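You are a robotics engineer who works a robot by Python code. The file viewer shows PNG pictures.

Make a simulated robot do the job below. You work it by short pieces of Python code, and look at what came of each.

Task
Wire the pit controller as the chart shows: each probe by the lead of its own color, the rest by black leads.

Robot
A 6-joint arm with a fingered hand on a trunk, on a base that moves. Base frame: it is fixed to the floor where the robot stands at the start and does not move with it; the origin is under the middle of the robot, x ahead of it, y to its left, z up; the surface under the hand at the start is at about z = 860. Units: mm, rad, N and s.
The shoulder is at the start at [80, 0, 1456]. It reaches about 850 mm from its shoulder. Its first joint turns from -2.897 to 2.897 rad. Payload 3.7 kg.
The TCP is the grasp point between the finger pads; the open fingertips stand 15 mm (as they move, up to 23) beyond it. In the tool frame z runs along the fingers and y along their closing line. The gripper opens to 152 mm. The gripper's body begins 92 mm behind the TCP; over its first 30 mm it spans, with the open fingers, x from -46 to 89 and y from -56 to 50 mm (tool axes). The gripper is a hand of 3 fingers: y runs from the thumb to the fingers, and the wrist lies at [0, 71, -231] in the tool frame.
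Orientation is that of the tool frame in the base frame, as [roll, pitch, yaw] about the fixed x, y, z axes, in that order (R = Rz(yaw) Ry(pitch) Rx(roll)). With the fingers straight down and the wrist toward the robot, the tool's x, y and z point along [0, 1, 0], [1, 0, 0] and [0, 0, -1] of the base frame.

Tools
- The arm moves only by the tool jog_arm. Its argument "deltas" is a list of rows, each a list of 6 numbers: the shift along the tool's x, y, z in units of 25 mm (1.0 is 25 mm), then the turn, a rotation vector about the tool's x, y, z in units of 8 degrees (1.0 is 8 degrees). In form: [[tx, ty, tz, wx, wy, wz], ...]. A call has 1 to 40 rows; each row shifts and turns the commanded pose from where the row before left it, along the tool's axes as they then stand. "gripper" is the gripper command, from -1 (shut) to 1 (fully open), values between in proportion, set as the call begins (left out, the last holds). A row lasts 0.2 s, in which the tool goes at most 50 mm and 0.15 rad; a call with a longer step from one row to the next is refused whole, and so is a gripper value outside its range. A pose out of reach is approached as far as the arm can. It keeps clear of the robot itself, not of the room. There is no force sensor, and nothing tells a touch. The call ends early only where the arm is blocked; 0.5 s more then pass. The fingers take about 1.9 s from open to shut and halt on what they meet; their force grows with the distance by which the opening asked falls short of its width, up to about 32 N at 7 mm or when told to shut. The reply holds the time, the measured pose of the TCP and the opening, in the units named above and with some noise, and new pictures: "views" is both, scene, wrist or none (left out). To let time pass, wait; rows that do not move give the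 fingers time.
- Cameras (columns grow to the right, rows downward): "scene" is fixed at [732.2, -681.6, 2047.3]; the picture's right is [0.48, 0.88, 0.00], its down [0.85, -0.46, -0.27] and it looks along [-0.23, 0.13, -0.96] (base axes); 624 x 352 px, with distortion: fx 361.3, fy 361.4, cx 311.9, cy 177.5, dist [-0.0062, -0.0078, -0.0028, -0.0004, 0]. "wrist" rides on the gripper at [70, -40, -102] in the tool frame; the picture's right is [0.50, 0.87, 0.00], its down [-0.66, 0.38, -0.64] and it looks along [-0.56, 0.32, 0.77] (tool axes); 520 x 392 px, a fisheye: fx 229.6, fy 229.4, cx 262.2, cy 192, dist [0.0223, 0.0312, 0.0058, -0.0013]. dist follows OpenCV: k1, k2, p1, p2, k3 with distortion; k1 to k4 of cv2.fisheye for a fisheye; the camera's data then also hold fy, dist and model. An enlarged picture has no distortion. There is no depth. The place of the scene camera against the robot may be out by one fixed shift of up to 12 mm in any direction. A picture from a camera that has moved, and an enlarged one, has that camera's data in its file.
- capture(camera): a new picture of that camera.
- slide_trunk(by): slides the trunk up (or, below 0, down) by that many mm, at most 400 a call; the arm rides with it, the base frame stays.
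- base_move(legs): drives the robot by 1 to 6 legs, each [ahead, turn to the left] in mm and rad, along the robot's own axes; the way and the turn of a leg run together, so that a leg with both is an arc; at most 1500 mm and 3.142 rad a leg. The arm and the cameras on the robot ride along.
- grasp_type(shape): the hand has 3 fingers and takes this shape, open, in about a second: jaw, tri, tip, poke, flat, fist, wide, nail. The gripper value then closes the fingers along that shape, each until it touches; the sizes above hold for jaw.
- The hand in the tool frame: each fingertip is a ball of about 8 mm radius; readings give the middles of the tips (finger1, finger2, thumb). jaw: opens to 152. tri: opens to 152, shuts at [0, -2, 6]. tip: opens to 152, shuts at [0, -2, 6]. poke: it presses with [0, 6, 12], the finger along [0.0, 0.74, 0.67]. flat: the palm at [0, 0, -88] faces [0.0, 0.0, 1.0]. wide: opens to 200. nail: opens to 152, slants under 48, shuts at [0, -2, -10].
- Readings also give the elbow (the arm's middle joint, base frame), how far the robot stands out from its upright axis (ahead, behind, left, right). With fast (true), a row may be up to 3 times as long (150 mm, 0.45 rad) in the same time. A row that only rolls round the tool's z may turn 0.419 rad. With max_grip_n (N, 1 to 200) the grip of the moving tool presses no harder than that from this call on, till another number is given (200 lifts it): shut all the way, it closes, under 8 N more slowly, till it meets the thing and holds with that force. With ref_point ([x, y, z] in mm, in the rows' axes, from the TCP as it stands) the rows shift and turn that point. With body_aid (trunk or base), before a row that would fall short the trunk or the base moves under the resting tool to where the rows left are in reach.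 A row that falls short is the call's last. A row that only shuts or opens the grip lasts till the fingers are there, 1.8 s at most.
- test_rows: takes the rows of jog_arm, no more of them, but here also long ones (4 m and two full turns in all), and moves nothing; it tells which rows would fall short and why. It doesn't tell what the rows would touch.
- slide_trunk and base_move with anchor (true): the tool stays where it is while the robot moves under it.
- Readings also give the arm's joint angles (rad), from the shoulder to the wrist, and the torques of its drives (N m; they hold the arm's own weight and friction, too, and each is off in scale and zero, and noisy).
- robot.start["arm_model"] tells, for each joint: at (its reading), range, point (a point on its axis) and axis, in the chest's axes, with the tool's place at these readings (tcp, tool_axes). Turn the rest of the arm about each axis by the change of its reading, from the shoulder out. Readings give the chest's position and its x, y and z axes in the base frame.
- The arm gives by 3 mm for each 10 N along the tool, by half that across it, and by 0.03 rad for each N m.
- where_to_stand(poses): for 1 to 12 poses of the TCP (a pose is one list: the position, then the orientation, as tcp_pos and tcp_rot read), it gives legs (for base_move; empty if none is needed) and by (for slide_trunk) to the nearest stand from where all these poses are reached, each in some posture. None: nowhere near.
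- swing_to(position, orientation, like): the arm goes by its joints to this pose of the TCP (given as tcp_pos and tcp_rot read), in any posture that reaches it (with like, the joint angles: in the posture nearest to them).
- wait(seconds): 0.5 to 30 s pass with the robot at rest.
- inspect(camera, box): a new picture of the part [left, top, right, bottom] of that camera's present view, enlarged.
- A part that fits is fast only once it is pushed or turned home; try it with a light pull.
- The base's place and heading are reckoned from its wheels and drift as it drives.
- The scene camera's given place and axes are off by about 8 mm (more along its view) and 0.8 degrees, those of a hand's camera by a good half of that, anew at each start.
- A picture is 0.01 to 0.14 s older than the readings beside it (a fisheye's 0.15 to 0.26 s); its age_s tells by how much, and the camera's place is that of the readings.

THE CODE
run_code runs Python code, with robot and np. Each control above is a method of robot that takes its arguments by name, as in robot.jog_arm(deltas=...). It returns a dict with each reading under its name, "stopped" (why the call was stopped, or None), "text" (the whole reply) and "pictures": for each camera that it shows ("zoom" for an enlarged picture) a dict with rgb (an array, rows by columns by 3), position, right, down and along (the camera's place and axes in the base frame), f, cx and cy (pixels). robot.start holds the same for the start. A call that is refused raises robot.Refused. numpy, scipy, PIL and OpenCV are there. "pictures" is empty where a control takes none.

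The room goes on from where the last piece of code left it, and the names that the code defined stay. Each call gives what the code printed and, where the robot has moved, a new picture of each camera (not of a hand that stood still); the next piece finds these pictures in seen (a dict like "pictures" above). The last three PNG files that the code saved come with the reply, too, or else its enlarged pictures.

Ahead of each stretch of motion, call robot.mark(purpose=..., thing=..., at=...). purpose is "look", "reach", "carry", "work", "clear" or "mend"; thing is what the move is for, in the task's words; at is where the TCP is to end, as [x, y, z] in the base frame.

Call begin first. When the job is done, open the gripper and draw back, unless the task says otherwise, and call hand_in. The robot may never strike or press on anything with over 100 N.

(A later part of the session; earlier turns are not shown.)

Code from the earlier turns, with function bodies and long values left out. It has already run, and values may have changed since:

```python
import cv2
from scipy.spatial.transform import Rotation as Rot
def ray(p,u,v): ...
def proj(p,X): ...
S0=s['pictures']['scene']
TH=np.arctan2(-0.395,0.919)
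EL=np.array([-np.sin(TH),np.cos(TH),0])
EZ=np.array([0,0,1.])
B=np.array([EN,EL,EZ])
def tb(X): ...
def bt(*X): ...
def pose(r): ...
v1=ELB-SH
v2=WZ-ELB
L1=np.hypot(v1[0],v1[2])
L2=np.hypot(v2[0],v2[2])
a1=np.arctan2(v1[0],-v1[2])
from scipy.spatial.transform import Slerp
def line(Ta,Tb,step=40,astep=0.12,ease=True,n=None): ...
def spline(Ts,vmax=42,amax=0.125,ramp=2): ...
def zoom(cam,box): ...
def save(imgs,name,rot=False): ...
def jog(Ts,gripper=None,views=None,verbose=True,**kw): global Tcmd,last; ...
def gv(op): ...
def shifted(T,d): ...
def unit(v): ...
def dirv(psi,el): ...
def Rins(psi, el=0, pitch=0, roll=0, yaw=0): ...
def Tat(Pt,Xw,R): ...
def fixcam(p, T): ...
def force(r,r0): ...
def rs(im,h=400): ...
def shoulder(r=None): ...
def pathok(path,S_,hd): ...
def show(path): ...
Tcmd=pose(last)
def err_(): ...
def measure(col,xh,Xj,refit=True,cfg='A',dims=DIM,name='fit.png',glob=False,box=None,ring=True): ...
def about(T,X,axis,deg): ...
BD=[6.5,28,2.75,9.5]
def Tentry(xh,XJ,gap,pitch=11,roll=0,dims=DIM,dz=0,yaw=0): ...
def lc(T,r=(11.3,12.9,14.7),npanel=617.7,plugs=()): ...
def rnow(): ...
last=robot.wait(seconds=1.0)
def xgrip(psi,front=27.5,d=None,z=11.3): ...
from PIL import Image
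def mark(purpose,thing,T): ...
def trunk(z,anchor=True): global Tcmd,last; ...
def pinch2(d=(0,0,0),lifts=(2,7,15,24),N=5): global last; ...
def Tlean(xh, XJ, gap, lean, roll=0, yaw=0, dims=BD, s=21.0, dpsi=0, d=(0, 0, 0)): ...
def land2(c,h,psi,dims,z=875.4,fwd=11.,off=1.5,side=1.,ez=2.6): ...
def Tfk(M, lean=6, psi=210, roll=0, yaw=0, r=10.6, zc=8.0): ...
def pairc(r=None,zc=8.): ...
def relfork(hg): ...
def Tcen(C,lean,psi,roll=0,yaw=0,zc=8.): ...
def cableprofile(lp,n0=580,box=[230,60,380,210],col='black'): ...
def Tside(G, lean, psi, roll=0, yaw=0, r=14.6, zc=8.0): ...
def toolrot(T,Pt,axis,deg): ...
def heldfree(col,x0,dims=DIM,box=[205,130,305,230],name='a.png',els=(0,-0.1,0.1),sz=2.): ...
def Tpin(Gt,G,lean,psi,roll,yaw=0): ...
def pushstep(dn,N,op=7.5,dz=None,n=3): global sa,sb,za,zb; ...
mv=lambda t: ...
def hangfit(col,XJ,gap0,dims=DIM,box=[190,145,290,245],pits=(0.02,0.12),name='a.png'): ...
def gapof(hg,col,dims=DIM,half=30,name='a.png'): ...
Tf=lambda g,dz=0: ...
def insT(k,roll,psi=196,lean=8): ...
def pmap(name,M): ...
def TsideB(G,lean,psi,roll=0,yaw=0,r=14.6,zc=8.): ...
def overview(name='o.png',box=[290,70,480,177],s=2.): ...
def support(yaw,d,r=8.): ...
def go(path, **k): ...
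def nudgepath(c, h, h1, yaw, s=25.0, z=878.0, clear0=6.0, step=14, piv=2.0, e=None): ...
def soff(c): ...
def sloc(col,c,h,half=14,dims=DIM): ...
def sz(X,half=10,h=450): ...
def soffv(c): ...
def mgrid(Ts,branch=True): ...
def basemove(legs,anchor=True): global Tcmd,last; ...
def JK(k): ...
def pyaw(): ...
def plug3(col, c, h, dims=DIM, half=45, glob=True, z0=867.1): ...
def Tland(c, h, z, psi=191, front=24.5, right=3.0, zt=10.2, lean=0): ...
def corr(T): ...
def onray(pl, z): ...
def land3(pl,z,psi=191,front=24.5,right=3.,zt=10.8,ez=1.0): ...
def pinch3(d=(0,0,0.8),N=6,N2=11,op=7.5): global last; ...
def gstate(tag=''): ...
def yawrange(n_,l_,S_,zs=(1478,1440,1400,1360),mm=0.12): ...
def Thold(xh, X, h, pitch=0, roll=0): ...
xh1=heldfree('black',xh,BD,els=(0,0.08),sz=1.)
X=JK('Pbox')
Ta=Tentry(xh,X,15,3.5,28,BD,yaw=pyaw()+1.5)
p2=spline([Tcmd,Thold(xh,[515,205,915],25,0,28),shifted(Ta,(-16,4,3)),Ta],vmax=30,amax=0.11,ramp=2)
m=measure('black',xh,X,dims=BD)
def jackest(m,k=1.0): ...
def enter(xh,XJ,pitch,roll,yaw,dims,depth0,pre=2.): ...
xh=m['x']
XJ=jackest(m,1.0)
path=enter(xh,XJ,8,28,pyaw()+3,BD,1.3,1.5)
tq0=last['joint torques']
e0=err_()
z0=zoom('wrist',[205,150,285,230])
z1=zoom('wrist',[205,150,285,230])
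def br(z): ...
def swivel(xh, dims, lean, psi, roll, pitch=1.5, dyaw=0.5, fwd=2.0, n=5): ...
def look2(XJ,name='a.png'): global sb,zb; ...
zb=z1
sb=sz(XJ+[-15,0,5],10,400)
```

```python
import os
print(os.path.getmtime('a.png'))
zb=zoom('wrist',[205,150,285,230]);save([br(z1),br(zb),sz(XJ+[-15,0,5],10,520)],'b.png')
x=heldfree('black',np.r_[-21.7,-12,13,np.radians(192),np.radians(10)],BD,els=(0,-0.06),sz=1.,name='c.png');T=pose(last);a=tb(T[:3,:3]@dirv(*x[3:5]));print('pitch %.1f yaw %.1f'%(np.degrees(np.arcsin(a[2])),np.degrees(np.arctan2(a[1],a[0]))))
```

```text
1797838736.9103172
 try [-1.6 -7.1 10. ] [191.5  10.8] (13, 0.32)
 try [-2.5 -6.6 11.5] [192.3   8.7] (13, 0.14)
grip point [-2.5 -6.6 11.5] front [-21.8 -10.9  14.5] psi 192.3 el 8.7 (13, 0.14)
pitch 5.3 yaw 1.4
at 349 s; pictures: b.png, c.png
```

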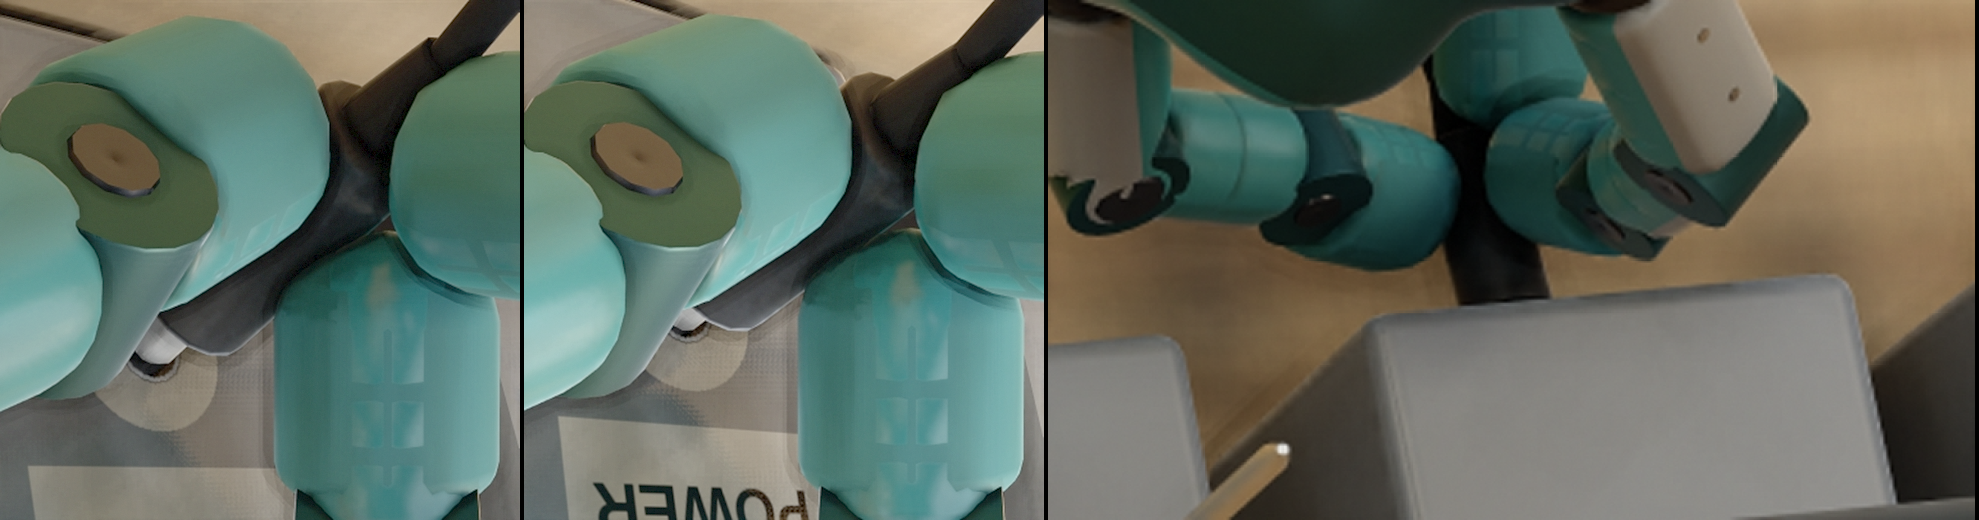

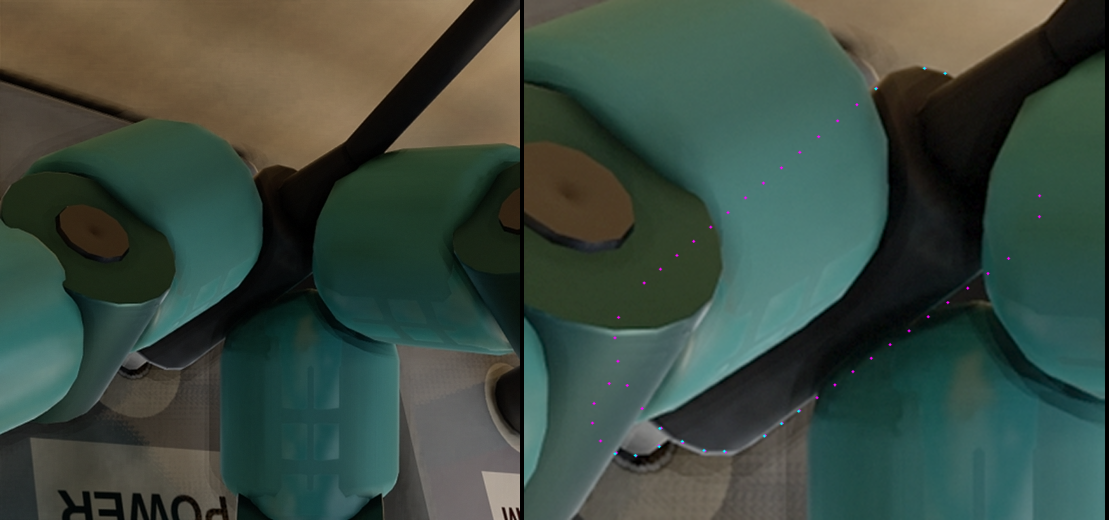

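```python
xh=x
Pc=tb(Tcmd[:3,:3]@(xh[:3]+dirv(*xh[3:5])*7.)+Tcmd[:3,3])
path=[shifted(about(Tcmd,Pc,EL,3*min(1,t*2.5)),(6.5*t,0,0)) for t in(.15,.4,.7,1)];assert show(path)
jog(path,gripper=gv(7.5),max_grip_n=13);look2(XJ,'b.png')
```

```text
rows 4 margin 0.52 at 1 chart 216 probes 50 wall 284 jump 0.03 q end [-1.28, 0.59, 0.0, 0.91, -0.39, -1.47, -0.8]
stopped None | tcp(t) [589.  135.4 912.8] err(t) [-0.7 -1.3  2. ] roterr deg [1.1 0.4 0.1] open 10.1 t 350.2
F [ 2.4 -1.1  0.3] err [-1.4  1.3  1.1] link -1.8
 open 10.1 tips [[7.7, 4.2, 3.4], [-5.6, 2.6, 3.1], [1.0, -9.3, 4.5]] d23 13.7 z 912.8 err 2.0
at 350 s; pictures: scene, wrist
```

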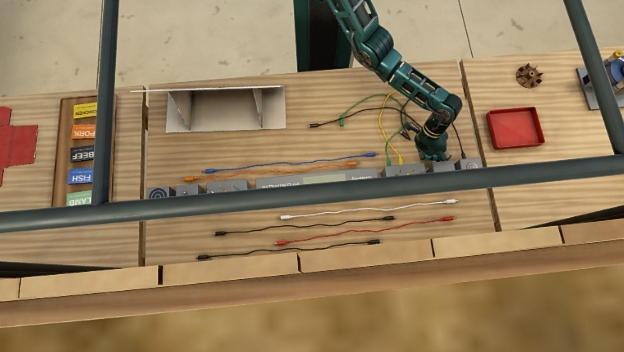

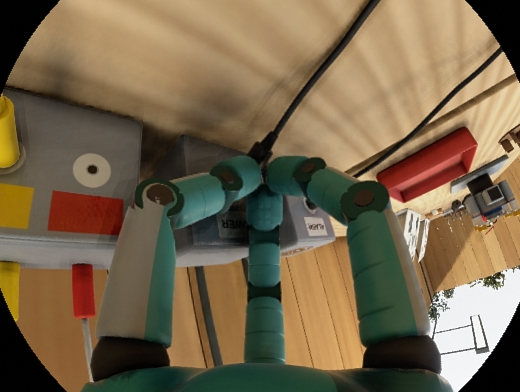

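```python
z1=zoom('wrist',[200,100,320,220]);save([br(z1),sz(XJ+[-15,0,5],10,520)],'a.png')
pc=fixcam(z1,pose(last))
for pit in(0,10,20,30):
    Xr=XJ-dirv(0,np.radians(pit))*(7.+28);print(pit,Xr,proj(pc,bt(Xr)))
```

```text
0 [579.4 133.7 900.8] [[308.6 283.9]]
10 [579.9 133.7 894.8] [[295.4 248.4]]
20 [581.5 133.7 888.9] [[277.7 219.4]]
30 [584.  133.7 883.3] [[256.7 197.5]]
at 350 s; pictures: a.png
```

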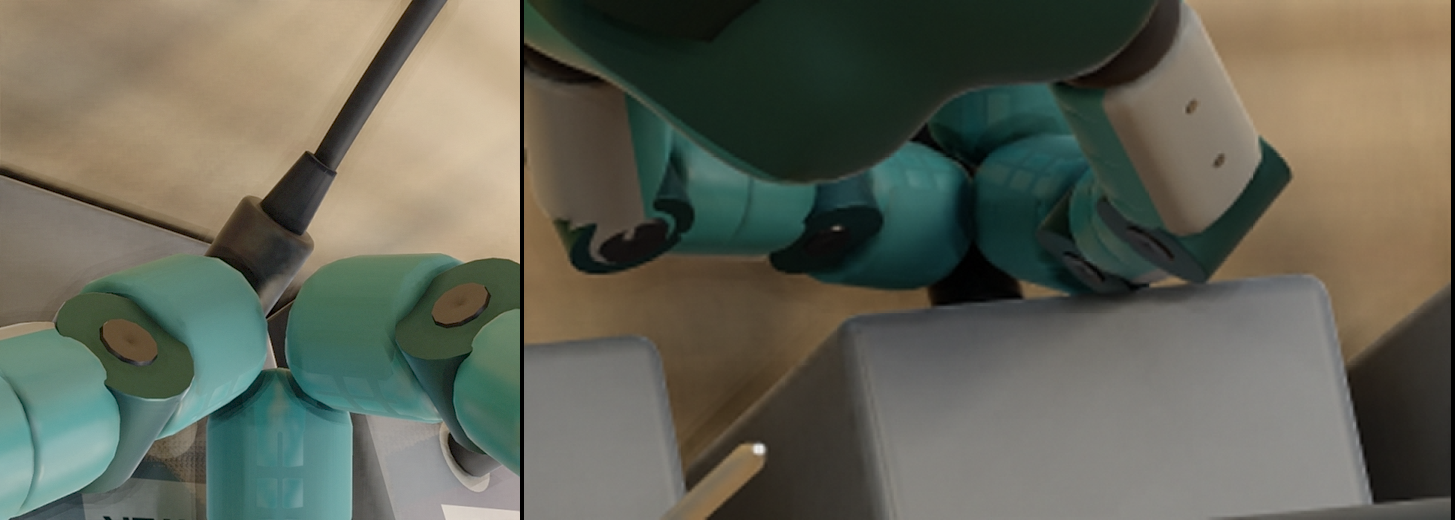

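```python
def Tregrip(hg,el=11,psi=190,roll=20,front=25.,right=3.5,zt=8.3,back=0.):
    # hand pose that has the hanging plug at the given place in the tool (zt at the pinch, 20 behind the front)
    a=hg['a'];F=hg['hole']-a*hg['gap'];lt=unit(np.cross([0,0,1],a));upv=np.cross(a,lt);A=np.c_[a,lt,upv]
    R=B.T@A@B@Rins(psi,0,el,roll,0);a2=dirv(np.radians(psi),0)
    Gt=a2*(front-20)+np.array([-a2[1],a2[0],0])*right+[0,0,zt+back]
    return Tat(Gt,F-a*20,R)
a=dirv(np.radians(1.5),np.radians(19));hg=dict(hole=XJ+[0.5,0.5,-1],gap=7.,a=a)
Th=corr(Tregrip(hg,back=9));mark('mend','POWER lead plug',Tregrip(hg))
jog([shifted(Tcmd,(-4,0,2)),shifted(Tcmd,(-12,0,3))],verbose=False)
path=spline([Tcmd,Th],vmax=7,amax=0.1,ramp=1);assert show(path);print([lc(T_,r=(22,)*3,npanel=XJ[0]).tolist() for T_ in path+[Tregrip(hg)]])
jog(path,gripper=gv(29),max_grip_n=20)
hg=hangfit('black',hg['hole'],7.,BD,box=[200,125,300,225],pits=(0.25,0.38))
```

```text
rows 5 margin 0.50 at 0 chart 216 probes 66 wall 298 jump 0.09 q end [-1.46, 0.5, 0.0, 0.92, -0.71, -1.47, -0.47]
[[4.0, 30.6], [5.8, 28.7], [7.8999999999999995, 26.8], [10.100000000000001, 23.0], [11.100000000000001, 20.7], [7.499999999999999, 15.8]]
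stopped None | tcp(t) [577.5 131.3 902.6] err(t) [ 0.5 -1.   0.9] roterr deg [ 0.7  0.3 -0.1] open 28.4 t 352.4
hole [615.2 136.4 899.6] gap 6.6 yaw -5.1 pitch 25.9 rear [584.2 139.1 884.4] (40, 0.3)
at 352 s; pictures: scene, wrist, a.png
```

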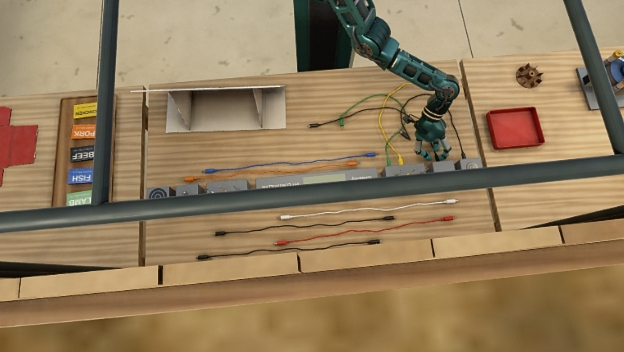

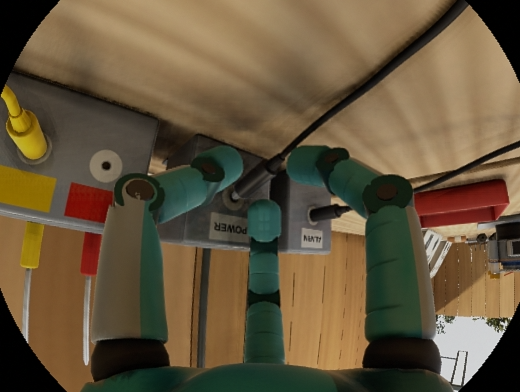

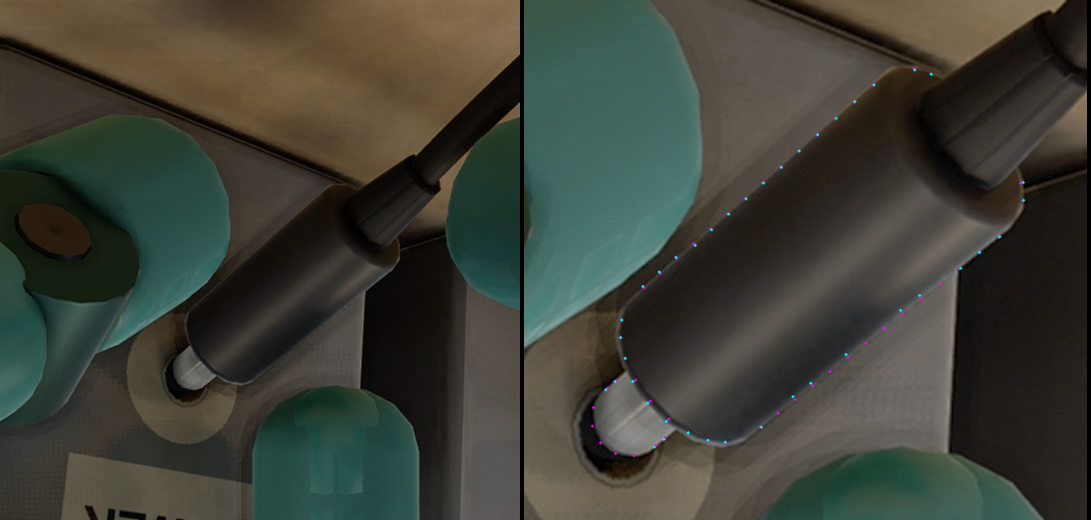

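```python
def intool(hg):
    T=pose(last);a=T[:3,:3].T@bt(hg['a']);F=T[:3,:3].T@(bt(hg['hole']-hg['a']*hg['gap'])-T[:3,3]);ps=np.arctan2(a[1],a[0])%(2*np.pi);a2=dirv(ps,0);G=F-a*20
    print('in tool: front %.1f right %.1f pinch z %.1f psi %.1f el %.1f'%(F@a2,F@[-a2[1],a2[0],0],G[2],np.degrees(ps),np.degrees(np.arcsin(a[2]))));return np.r_[F,ps,np.arcsin(a[2])]
Tg=corr(Tregrip(hg,el=11,psi=190,roll=20,front=24.5,right=4,zt=8.5))
path=spline([Tcmd,shifted(Tg,-tb(Tg[:3,2])*5),Tg],vmax=5,amax=0.07,ramp=1);assert show(path);print(lc(Tg,r=(22,)*3,npanel=XJ[0]))
jog(path)
hg=hangfit('black',hg['hole'],7.,BD,box=[205,130,305,230],pits=(0.45,));xh=intool(hg)
```

```text
rows 5 margin 0.19 at 4 chart 234 probes 92 wall 313 jump 0.11 q end [-1.52, 0.63, 0.0, 0.58, -0.81, -1.4, -0.14]
[5.7 9.3]
stopped None | tcp(t) [582.7 140.6 893.6] err(t) [ 0.8 -0.9  1.6] roterr deg [1.1 0.4 0. ] open 28.4 t 353.9
hole [615.9 137.4 900.1] gap 6.8 yaw -4.8 pitch 25.2 rear [584.6 140.  885.3] (35, 0.33)
in tool: front 24.1 right 3.3 pinch z 8.8 psi 189.9 el 11.6
at 354 s; pictures: scene, wrist, a.png
```

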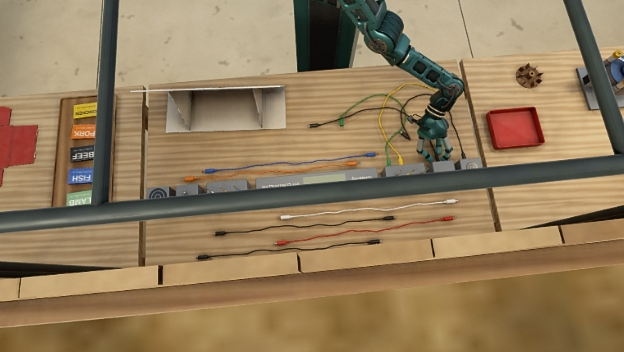

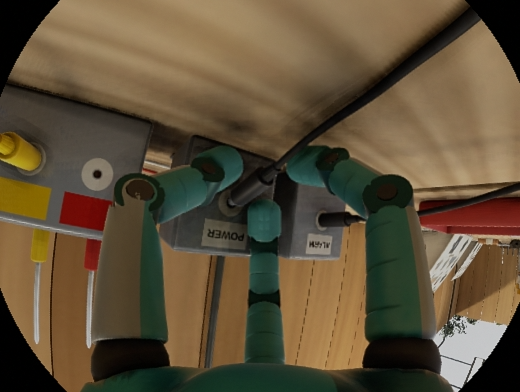

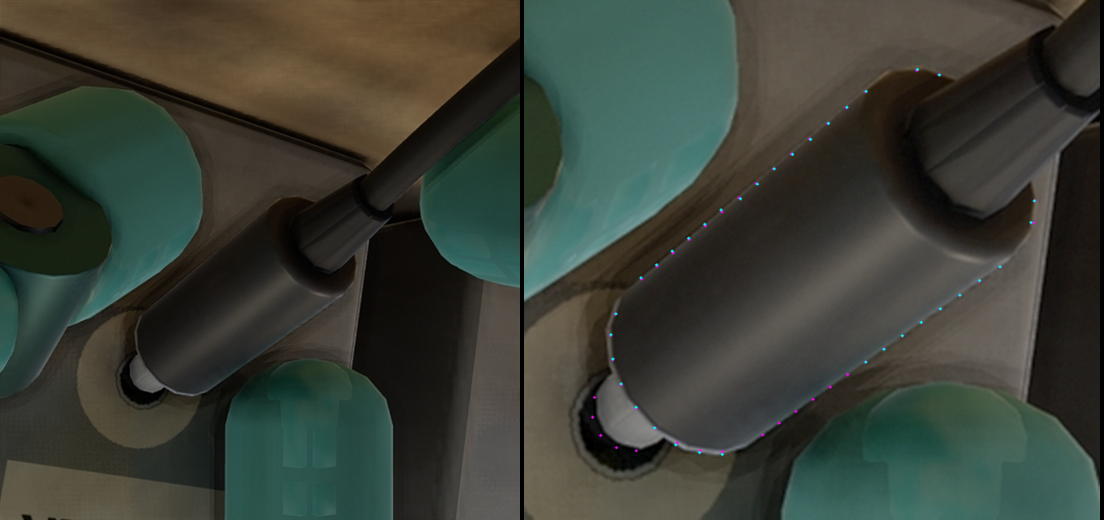

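```python
Tq=shifted(Tcmd,tb(Tcmd[:3,2])*0.7)
jog([Tq,Tq.copy(),Tq.copy()],gripper=gv(7.5),max_grip_n=8,verbose=False);gstate()
xh=heldfree('black',xh+[0,0,-1,0,0],BD,els=(0,-0.08,0.06),sz=1.5)
T=pose(last);a=tb(T[:3,:3]@dirv(*xh[3:5]));print('tip',tb(T[:3,:3]@xh[:3]+T[:3,3])+a*9.5,'pitch %.1f yaw %.1f'%(np.degrees(np.arcsin(a[2])),np.degrees(np.arctan2(a[1],a[0]))))
save([sz(XJ+[-15,0,-5],10,450)],'b.png')
```

```text
open 12.1 tips [[8.4, 5.3, 3.2], [-8.2, 5.5, 4.4], [0.6, -15.5, 6.1]] d23 22.8 z 892.7 err 1.3
 try [-6.7 -2.2  9.3] [192.7   9.3] (16, 0.2)
 try [-3.4 -3.8  7.1] [192.    4.9] (16, 0.26)
 try [-7.8 -2.4  9.7] [191.2  13.2] (10, 0.22)
grip point [-6.7 -2.2  9.3] front [-25.9  -6.6  12.5] psi 192.7 el 9.3 (16, 0.2)
tip [620.7 136.1 902.7] pitch 26.4 yaw -8.6
at 356 s; pictures: scene, wrist, a.png, b.png
```

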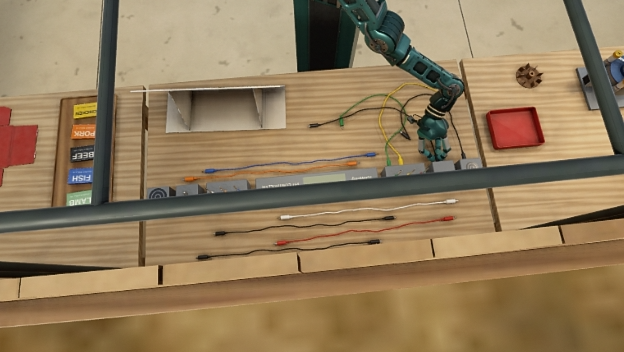

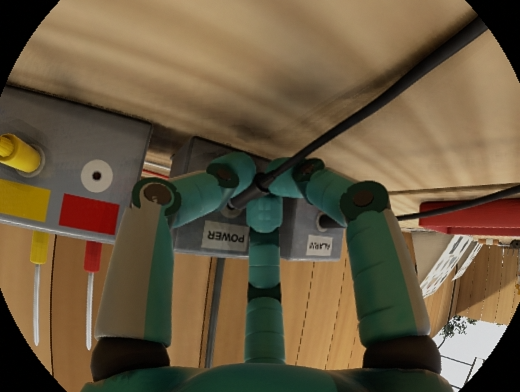

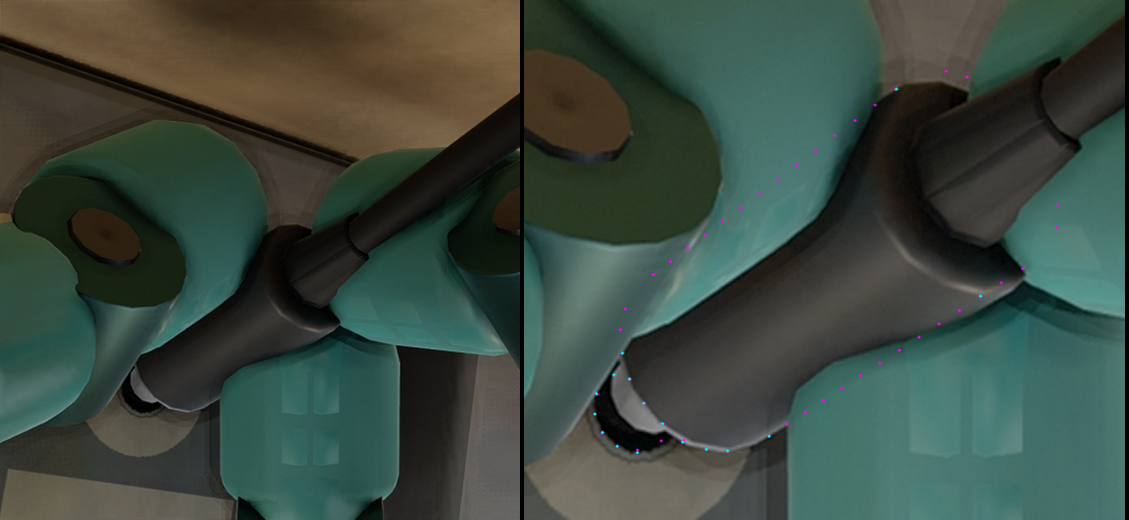

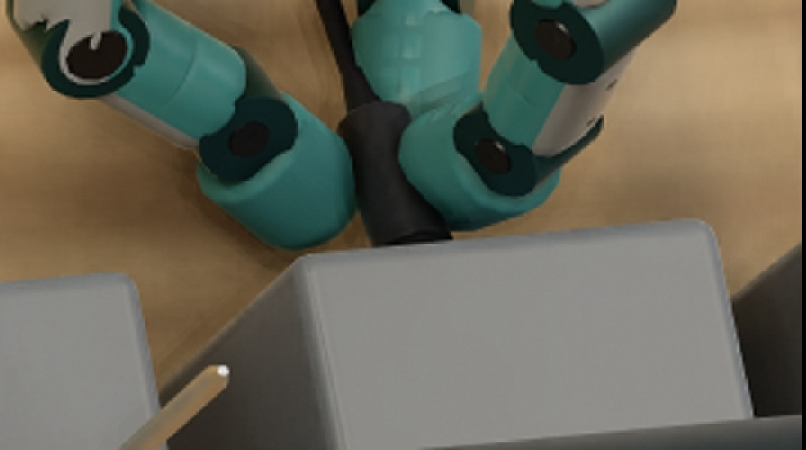

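```python
best=[]
for z_,el,fr in((4,20,21),(5,15,22),(3,24,20)):
    ps=np.radians(193);a2=dirv(ps,0);G=a2*(fr-19)+np.array([-a2[1],a2[0],0])*3+[0,0,z_]
    x=heldfree('black',np.r_[G+dirv(ps,np.radians(el))*20,ps,np.radians(el)],[6.5,28,2.75,8.],els=(0,),sz=2.,name='t%d.png'%el)
    T=pose(last);a=tb(T[:3,:3]@dirv(*x[3:5]));print('   tip',tb(T[:3,:3]@x[:3]+T[:3,3])+a*9.5,'pitch %.1f yaw %.1f'%(np.degrees(np.arcsin(a[2])),np.degrees(np.arctan2(a[1],a[0]))));best.append(x)
save([np.array(Image.open('t%d.png'%k))[:,524:] for k in(20,15,24)],'a.png')
```

```text
try [-2.9 -3.9  3.5] [191.7  14.5] (12, 0.26)
grip point [-2.9 -3.9  3.5] front [-21.9  -7.8   8.6] psi 191.7 el 14.5 (12, 0.26)
   tip [615.8 134.1 902.1] pitch 21.9 yaw -5.5
 try [-3.8 -3.8  4.8] [191.3  14. ] (13, 0.25)
grip point [-3.8 -3.8  4.8] front [-22.8  -7.6   9.6] psi 191.3 el 14.0 (13, 0.25)
   tip [617.1 134.7 902. ] pitch 22.5 yaw -5.3
 try [ 0.5 -2.9  3.7] [194.4  26. ] (3, 0.01)
grip point [ 0.5 -2.9  3.7] front [-16.9  -7.4  12.5] psi 194.4 el 26.0 (3, 0.01)
   tip [614.8 135.7 894.3] pitch 10.3 yaw -3.7
at 356 s; pictures: t15.png, t24.png, a.png
```

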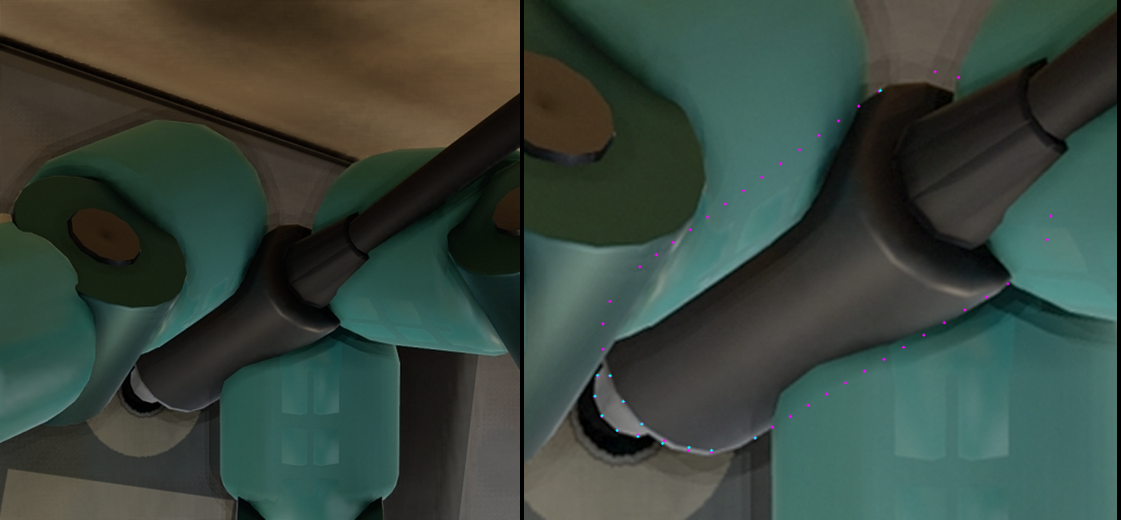

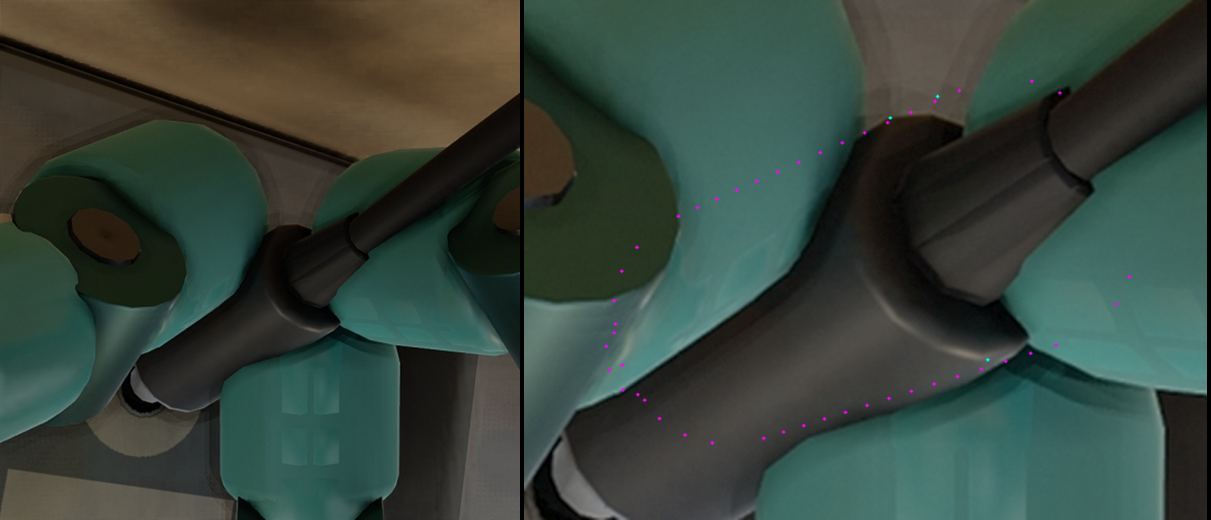

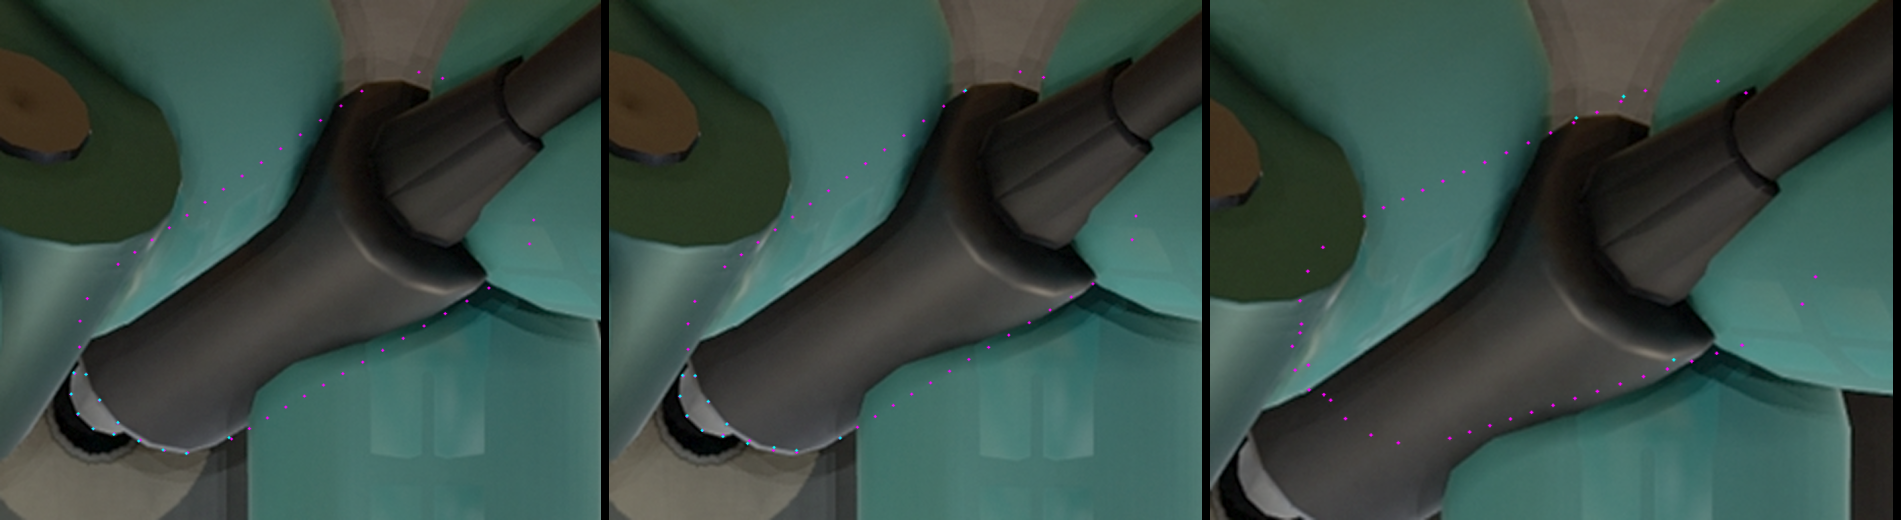

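```python
xh=np.r_[-22.4,-7.7,9.2,np.radians(191.5),np.radians(14.3)]
def square(xh,dims,roll,pitch=1.5,dyaw=0.5,fwd=2.5,step=4.5):
    # rigid swing about the pin's end, till the plug is square to the panel
    T=pose(last);Pt=xh[:3]+dirv(*xh[3:5])*(dims[3]-dims[2]);Pc=tb(Tcmd[:3,:3]@Pt+Tcmd[:3,3])
    R1=Tcmd[:3,:3]@T[:3,:3].T@Rins(np.degrees(xh[3]),np.degrees(xh[4]),pitch,roll,pyaw()+dyaw);sl=Slerp([0,1],Rot.from_matrix([Tcmd[:3,:3],R1]))
    n=max(2,int(np.ceil(np.degrees(Rot.from_matrix(R1@Tcmd[:3,:3].T).magnitude())/step)))
    path=[Tat(Pt,Pc+[fwd*min(1,3*t),0,0],sl(t).as_matrix()) for t in np.arange(1,n+1)/n];assert show(path);return path
def look2(XJ,name='a.png'):
    global zb,sb
    za,sa=zb,sb;zb=zoom('wrist',[205,150,285,230]);sb=sz(XJ+[-15,0,5],10,400)
    print('F',force(last,tq0),'err',err_()-e0,'link %.1f'%lc(pose(last),r=(9,10,16),npanel=XJ[0])[0]);gstate()
    save([rs(br(za),400),rs(br(zb),400),sa[:,130:580],sb[:,130:580]],name)
XJ=np.array([615.,135.5,900.3]);zb=zoom('wrist',[205,150,285,230]);sb=sz(XJ+[-15,0,5],10,400);tq0=last['joint torques'];e0=err_()
mark('work','POWER lead plug into the POWER box',Tentry(xh,XJ,-9.5,1.5,28,BD))
jog(square(xh,BD,28),gripper=gv(7.5),max_grip_n=11);look2(XJ)
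```

```text
Traceback (most recent call last):
  File "code275", line 7, in square
    path=[Tat(Pt,Pc+[fwd*min(1,3*t),0,0],sl(t).as_matrix()) for t in np.arange(1,n+1)/n];assert show(path);return path
                                                                                                ~~~~^^^^^^
  File "code82", line 12, in show
    S_,hd=shoulder();m,cc,cp,cw,q,j=pathok(path,S_,hd)
                                    ~~~~~~^^^^^^^^^^^^
  File "code82", line 4, in pathok
    m,cc,cp,cw,q=vok(tb(np.array([T[:3,3] for T in path])),np.array([B@T[:3,:3] for T in path]),S_,hd)
                 ~~~^^^^^^^^^^^^^^^^^^^^^^^^^^^^^^^^^^^^^^^^^^^^^^^^^^^^^^^^^^^^^^^^^^^^^^^^^^^^^^^^^^
  File "code20", line 11, in vok
    ph=np.arctan2(r,-W[:,2])-np.arctan2(L2*np.sin(e),L1+L2*np.cos(e));qb=ph-a1;qd=e-(a2-a1)
                                                                                  ~^^~~~~~~
ValueError: operands could not be broadcast together with shapes (6,) (3,)
at 356 s; pictures: 804_zoom.png, 805_zoom.png
```

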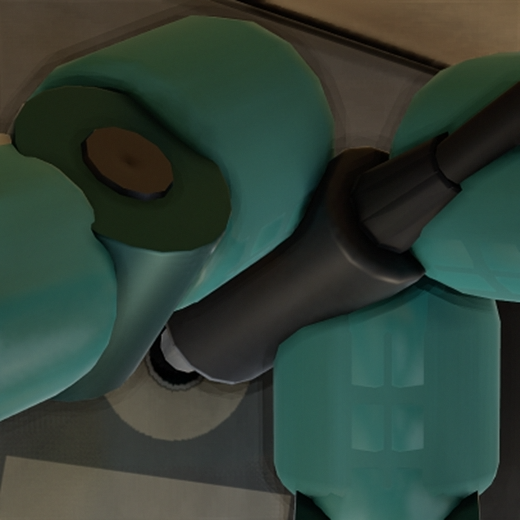

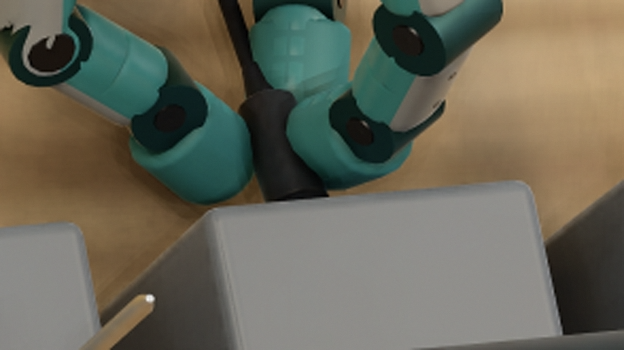

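```python
import linecache
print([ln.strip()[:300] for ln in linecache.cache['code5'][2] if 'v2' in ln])
print(v1,v2,np.linalg.norm(v2),L2,a1)
a2=np.arctan2(v2[0],-v2[2]);KEEP=dict(a1=a1,a2=a2,L1=L1,L2=L2,B=B.copy(),TH=TH)
q=pathok([pose(last)],*shoulder())[4][0];print(q.round(2),last['joint angles'])
assert np.abs(q-np.array(last['joint angles'])).max()<0.12
jog(square(xh,BD,28),gripper=gv(7.5),max_grip_n=11);look2(XJ)
```

```text
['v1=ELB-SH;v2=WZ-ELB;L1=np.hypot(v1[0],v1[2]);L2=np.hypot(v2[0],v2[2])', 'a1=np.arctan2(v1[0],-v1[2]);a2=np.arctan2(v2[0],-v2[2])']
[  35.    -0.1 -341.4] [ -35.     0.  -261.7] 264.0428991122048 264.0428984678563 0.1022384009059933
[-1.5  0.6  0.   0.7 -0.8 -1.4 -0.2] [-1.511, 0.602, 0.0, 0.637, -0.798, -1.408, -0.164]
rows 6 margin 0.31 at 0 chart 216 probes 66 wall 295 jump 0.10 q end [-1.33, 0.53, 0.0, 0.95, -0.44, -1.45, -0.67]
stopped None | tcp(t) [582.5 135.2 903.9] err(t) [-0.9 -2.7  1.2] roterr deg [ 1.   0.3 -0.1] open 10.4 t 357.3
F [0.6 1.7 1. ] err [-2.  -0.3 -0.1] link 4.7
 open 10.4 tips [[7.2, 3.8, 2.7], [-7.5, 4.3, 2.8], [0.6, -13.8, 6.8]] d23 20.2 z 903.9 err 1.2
at 357 s; pictures: scene, wrist, a.png
```

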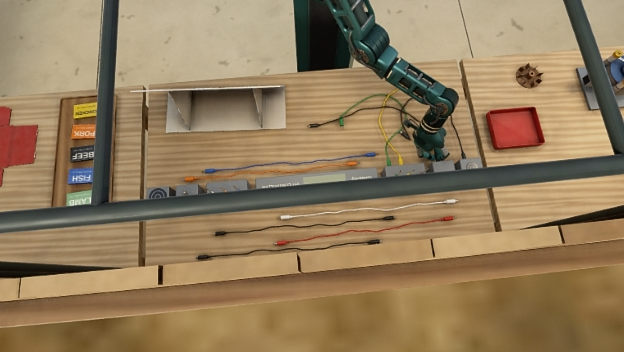

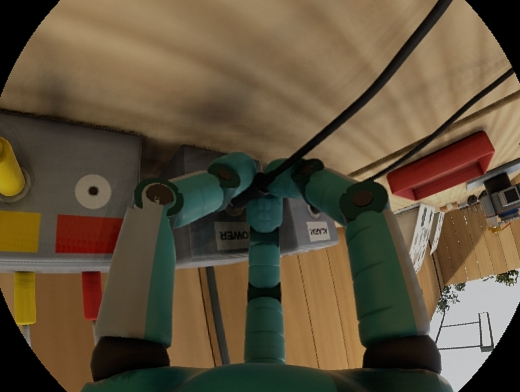

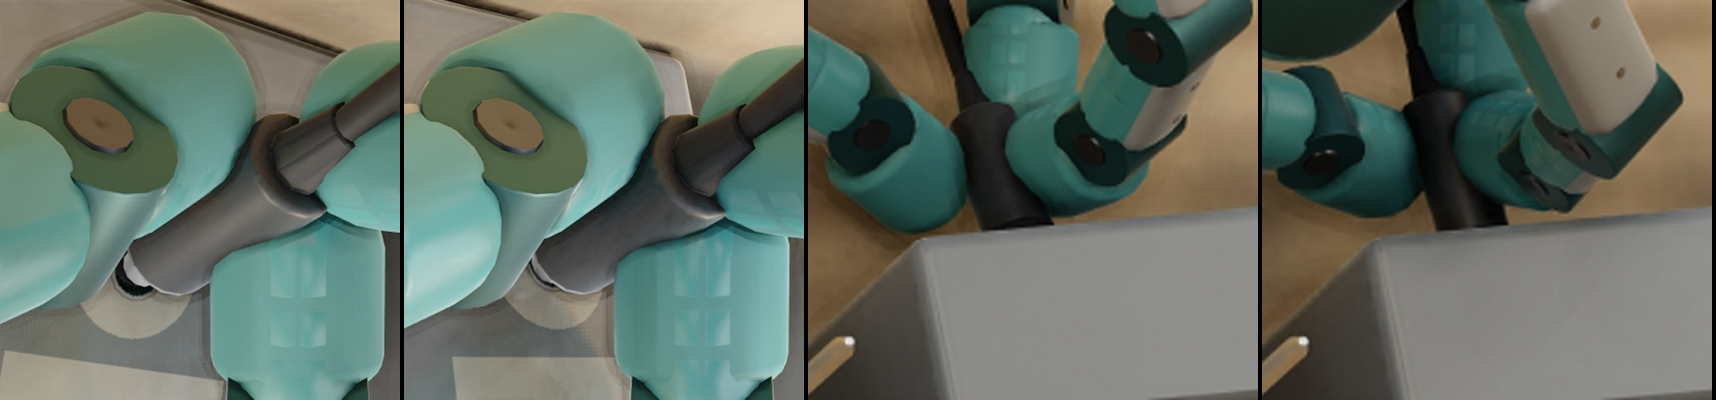

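```python
def s2r(X):
    # table frame of the robot -> the scene camera's own frame
    X=np.atleast_2d(np.array(X,float)).copy();o=np.array([soff(x) for x in X]);X[:,:2]-=o;return X
def overlay(xh,dims,half=9):
    T=pose(last);F=tb(T[:3,:3]@xh[:3]+T[:3,3]);a=tb(T[:3,:3]@dirv(*xh[3:5]))
    u,v=proj(S0,bt(s2r(F-a*10)[0]))[0];z=zoom('scene',[u-half,v-half,u+half,v+half]);im=br(z).copy()
    lt=unit(np.cross(tb(ray(z,312.,175.)),a))
    for sg in(1,-1):
        for u,v in proj(z,bt(s2r([F-a*s_+lt*6.5*sg for s_ in np.arange(0,28.1,2)]))): cv2.circle(im,(int(u),int(v)),1,(255,0,255),-1)
    for l_ in(-35,35):
        for u,v in proj(z,bt(s2r([[XJ[0]+s_*np.cos(np.radians(pyaw())),XJ[1]+l_+s_*np.sin(np.radians(pyaw())),936] for s_ in np.arange(0,40,3)]))): cv2.circle(im,(int(u),int(v)),1,(255,255,0),-1)
    for u,v in proj(z,bt(s2r([[XJ[0]-l_*np.sin(np.radians(pyaw())),XJ[1]+l_,936] for l_ in np.arange(-35,36,5)]))): cv2.circle(im,(int(u),int(v)),1,(255,255,0),-1)
    print('pitch %.1f yaw %.1f'%(np.degrees(np.arcsin(a[2])),np.degrees(np.arctan2(a[1],a[0]))));return cv2.resize(im,None,fx=1.6,fy=1.6,interpolation=cv2.INTER_CUBIC)
x=heldfree('black',xh,[6.5,28,2.75,7.],els=(0,0.06),sz=1.5,name='b.png')
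save([overlay(xh,BD),overlay(x,BD)][:1],'a.png')
```

```text
try [-3.4 -3.8  4.5] [191.2  14. ] (13, 0.36)
 try [-3.6 -3.8  4.7] [190.9  14.3] (12, 0.4)
grip point [-3.4 -3.8  4.5] front [-22.4  -7.5   9.3] psi 191.2 el 14.0 (13, 0.36)
pitch 2.5 yaw 1.0
pitch 2.8 yaw 1.1
at 357 s; pictures: b.png, a.png
```

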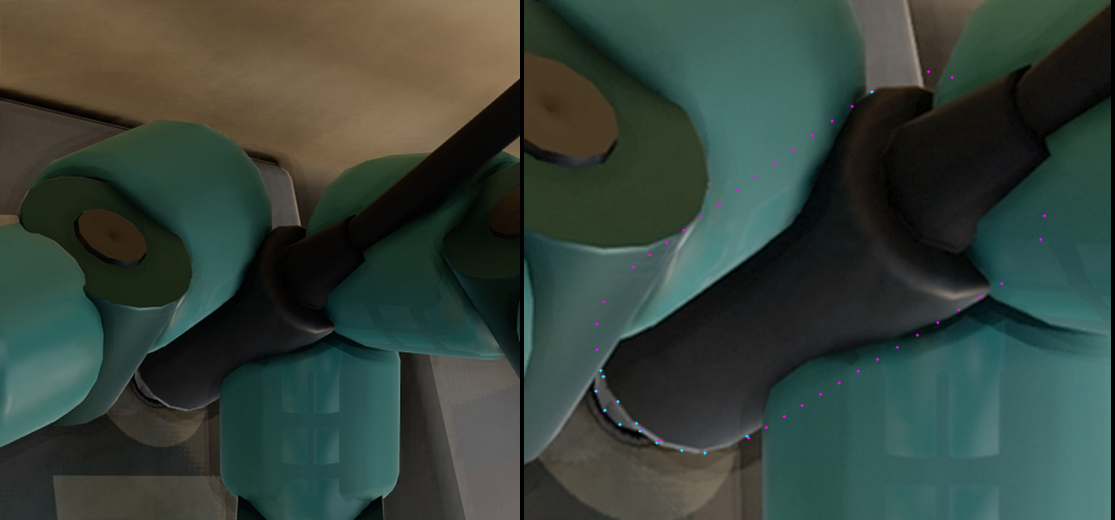

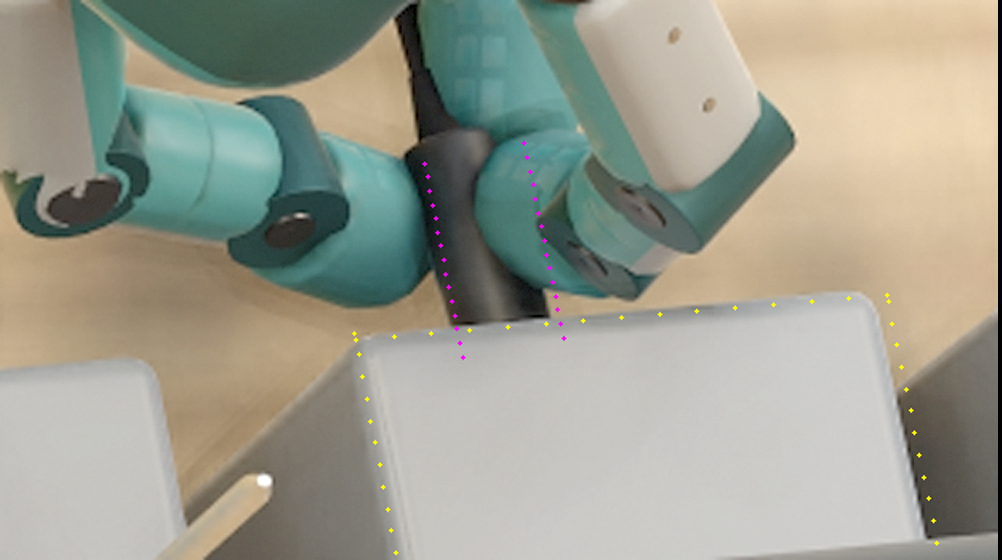

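```python
def pushin(xh,dims,dn,N,dyaw=0,dpitch=0,n=4,dz=0.):
    Pc=tb(Tcmd[:3,:3]@(xh[:3]+dirv(*xh[3:5])*(dims[3]-2.5))+Tcmd[:3,3]);d=dirv(np.radians(pyaw()),0)
    path=[shifted(about(about(Tcmd,Pc,EL,-dpitch*min(1,t*2.5)),Pc,EZ,dyaw*min(1,t*2.5)),(d*dn+[0,0,dz])*t**1.3) for t in np.arange(1,n+1)/n];assert show(path)
    jog(path,gripper=gv(7.5),max_grip_n=N)
pushin(xh,BD,8,15,dyaw=-3,dpitch=1);look2(XJ)
```

```text
rows 4 margin 0.50 at 3 chart 219 probes 64 wall 289 jump 0.03 q end [-1.33, 0.57, 0.0, 0.89, -0.46, -1.44, -0.6]
stopped None | tcp(t) [586.8 138.2 902.4] err(t) [-4.7 -1.6  0.2] roterr deg [0.8 0.6 0.1] open 10.3 t 358.4
F [ 9.3  2.  -0.7] err [-5.7  0.8 -1. ] link 0.4
 open 10.3 tips [[6.8, 4.6, 4.3], [-7.0, 3.6, 3.3], [0.6, -13.8, 6.8]] d23 19.3 z 902.4 err 0.2
at 359 s; pictures: scene, wrist, a.png
```

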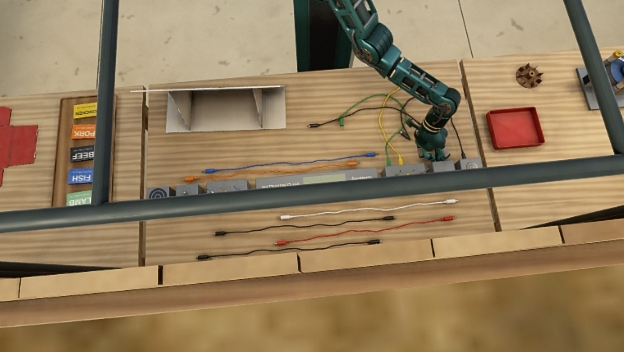

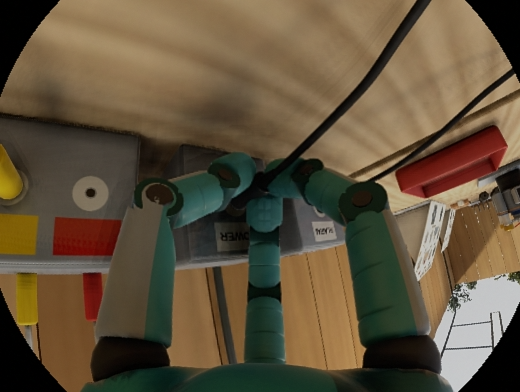

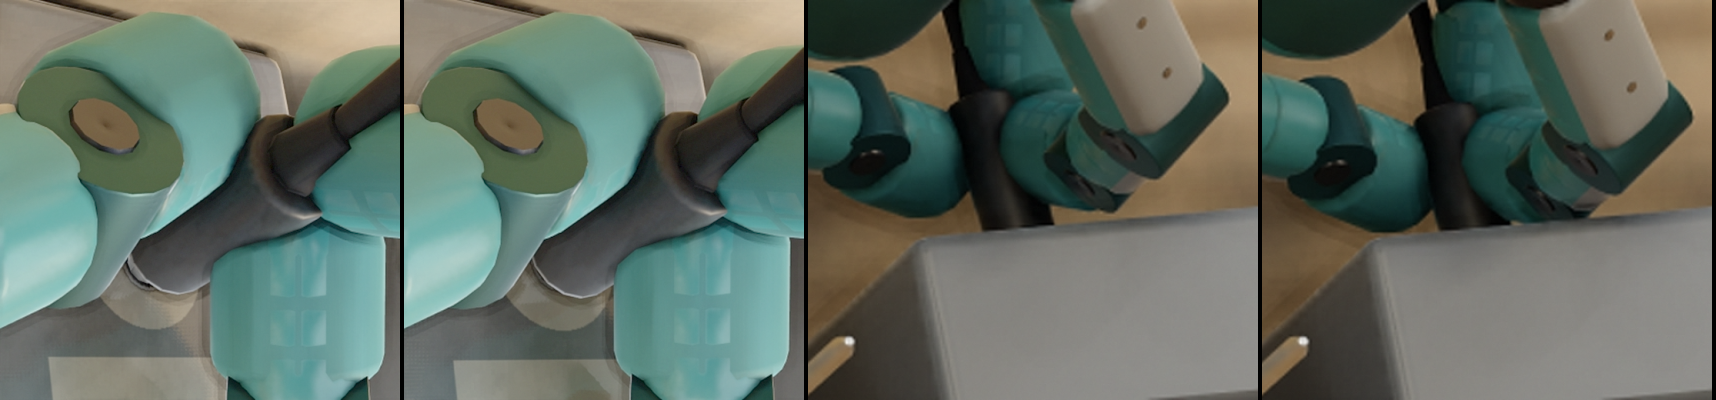

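```python
def leanmore(xh,deg,ease):
    Gt=xh[:3]-dirv(*xh[3:5])*21;T1_=shifted(Tcmd,(-ease,0,0));ax=np.cross(dirv(xh[3],0),[0,0,1.])
    T2_=toolrot(T1_,Gt,ax,deg)
    if tb(T2_[:3,2])[0]<tb(T1_[:3,2])[0]: deg=-deg
    path=[T1_]+[toolrot(T1_,Gt,ax,deg*t) for t in(.35,.7,1)];assert show(path)
    jog(path,gripper=gv(7.5),max_grip_n=5,verbose=False)
leanmore(xh,9,3.5);print('link',lc(pose(last),r=(9,10,16),npanel=XJ[0])[0],force(last,tq0))
xh2=np.r_[xh[:3]-dirv(*xh[3:5])*21+dirv(xh[3],xh[4]+np.radians(9))*21,xh[3],xh[4]+np.radians(9)]
pushin(xh2,BD,10,15);look2(XJ)
```

```text
rows 4 margin 0.50 at 0 chart 224 probes 68 wall 292 jump 0.07 q end [-1.4, 0.52, 0.0, 0.9, -0.58, -1.42, -0.41]
link 6.1000000000000005 [5.4 1.  0.8]
rows 4 margin 0.49 at 3 chart 225 probes 75 wall 291 jump 0.02 q end [-1.39, 0.54, 0.0, 0.88, -0.58, -1.4, -0.41]
stopped None | tcp(t) [592.2 138.9 901.1] err(t) [-5.4 -1.4 -0.4] roterr deg [1.  1.  0.2] open 9.2 t 361.5
F [14.5  0.6 -3.2] err [-6.5  0.9 -1.7] link -0.1
 open 9.2 tips [[7.9, 3.7, 3.7], [-6.1, 2.7, 2.1], [-1.0, -15.6, 7.1]] d23 19.6 z 901.1 err -0.4
at 361 s; pictures: scene, wrist, a.png
```

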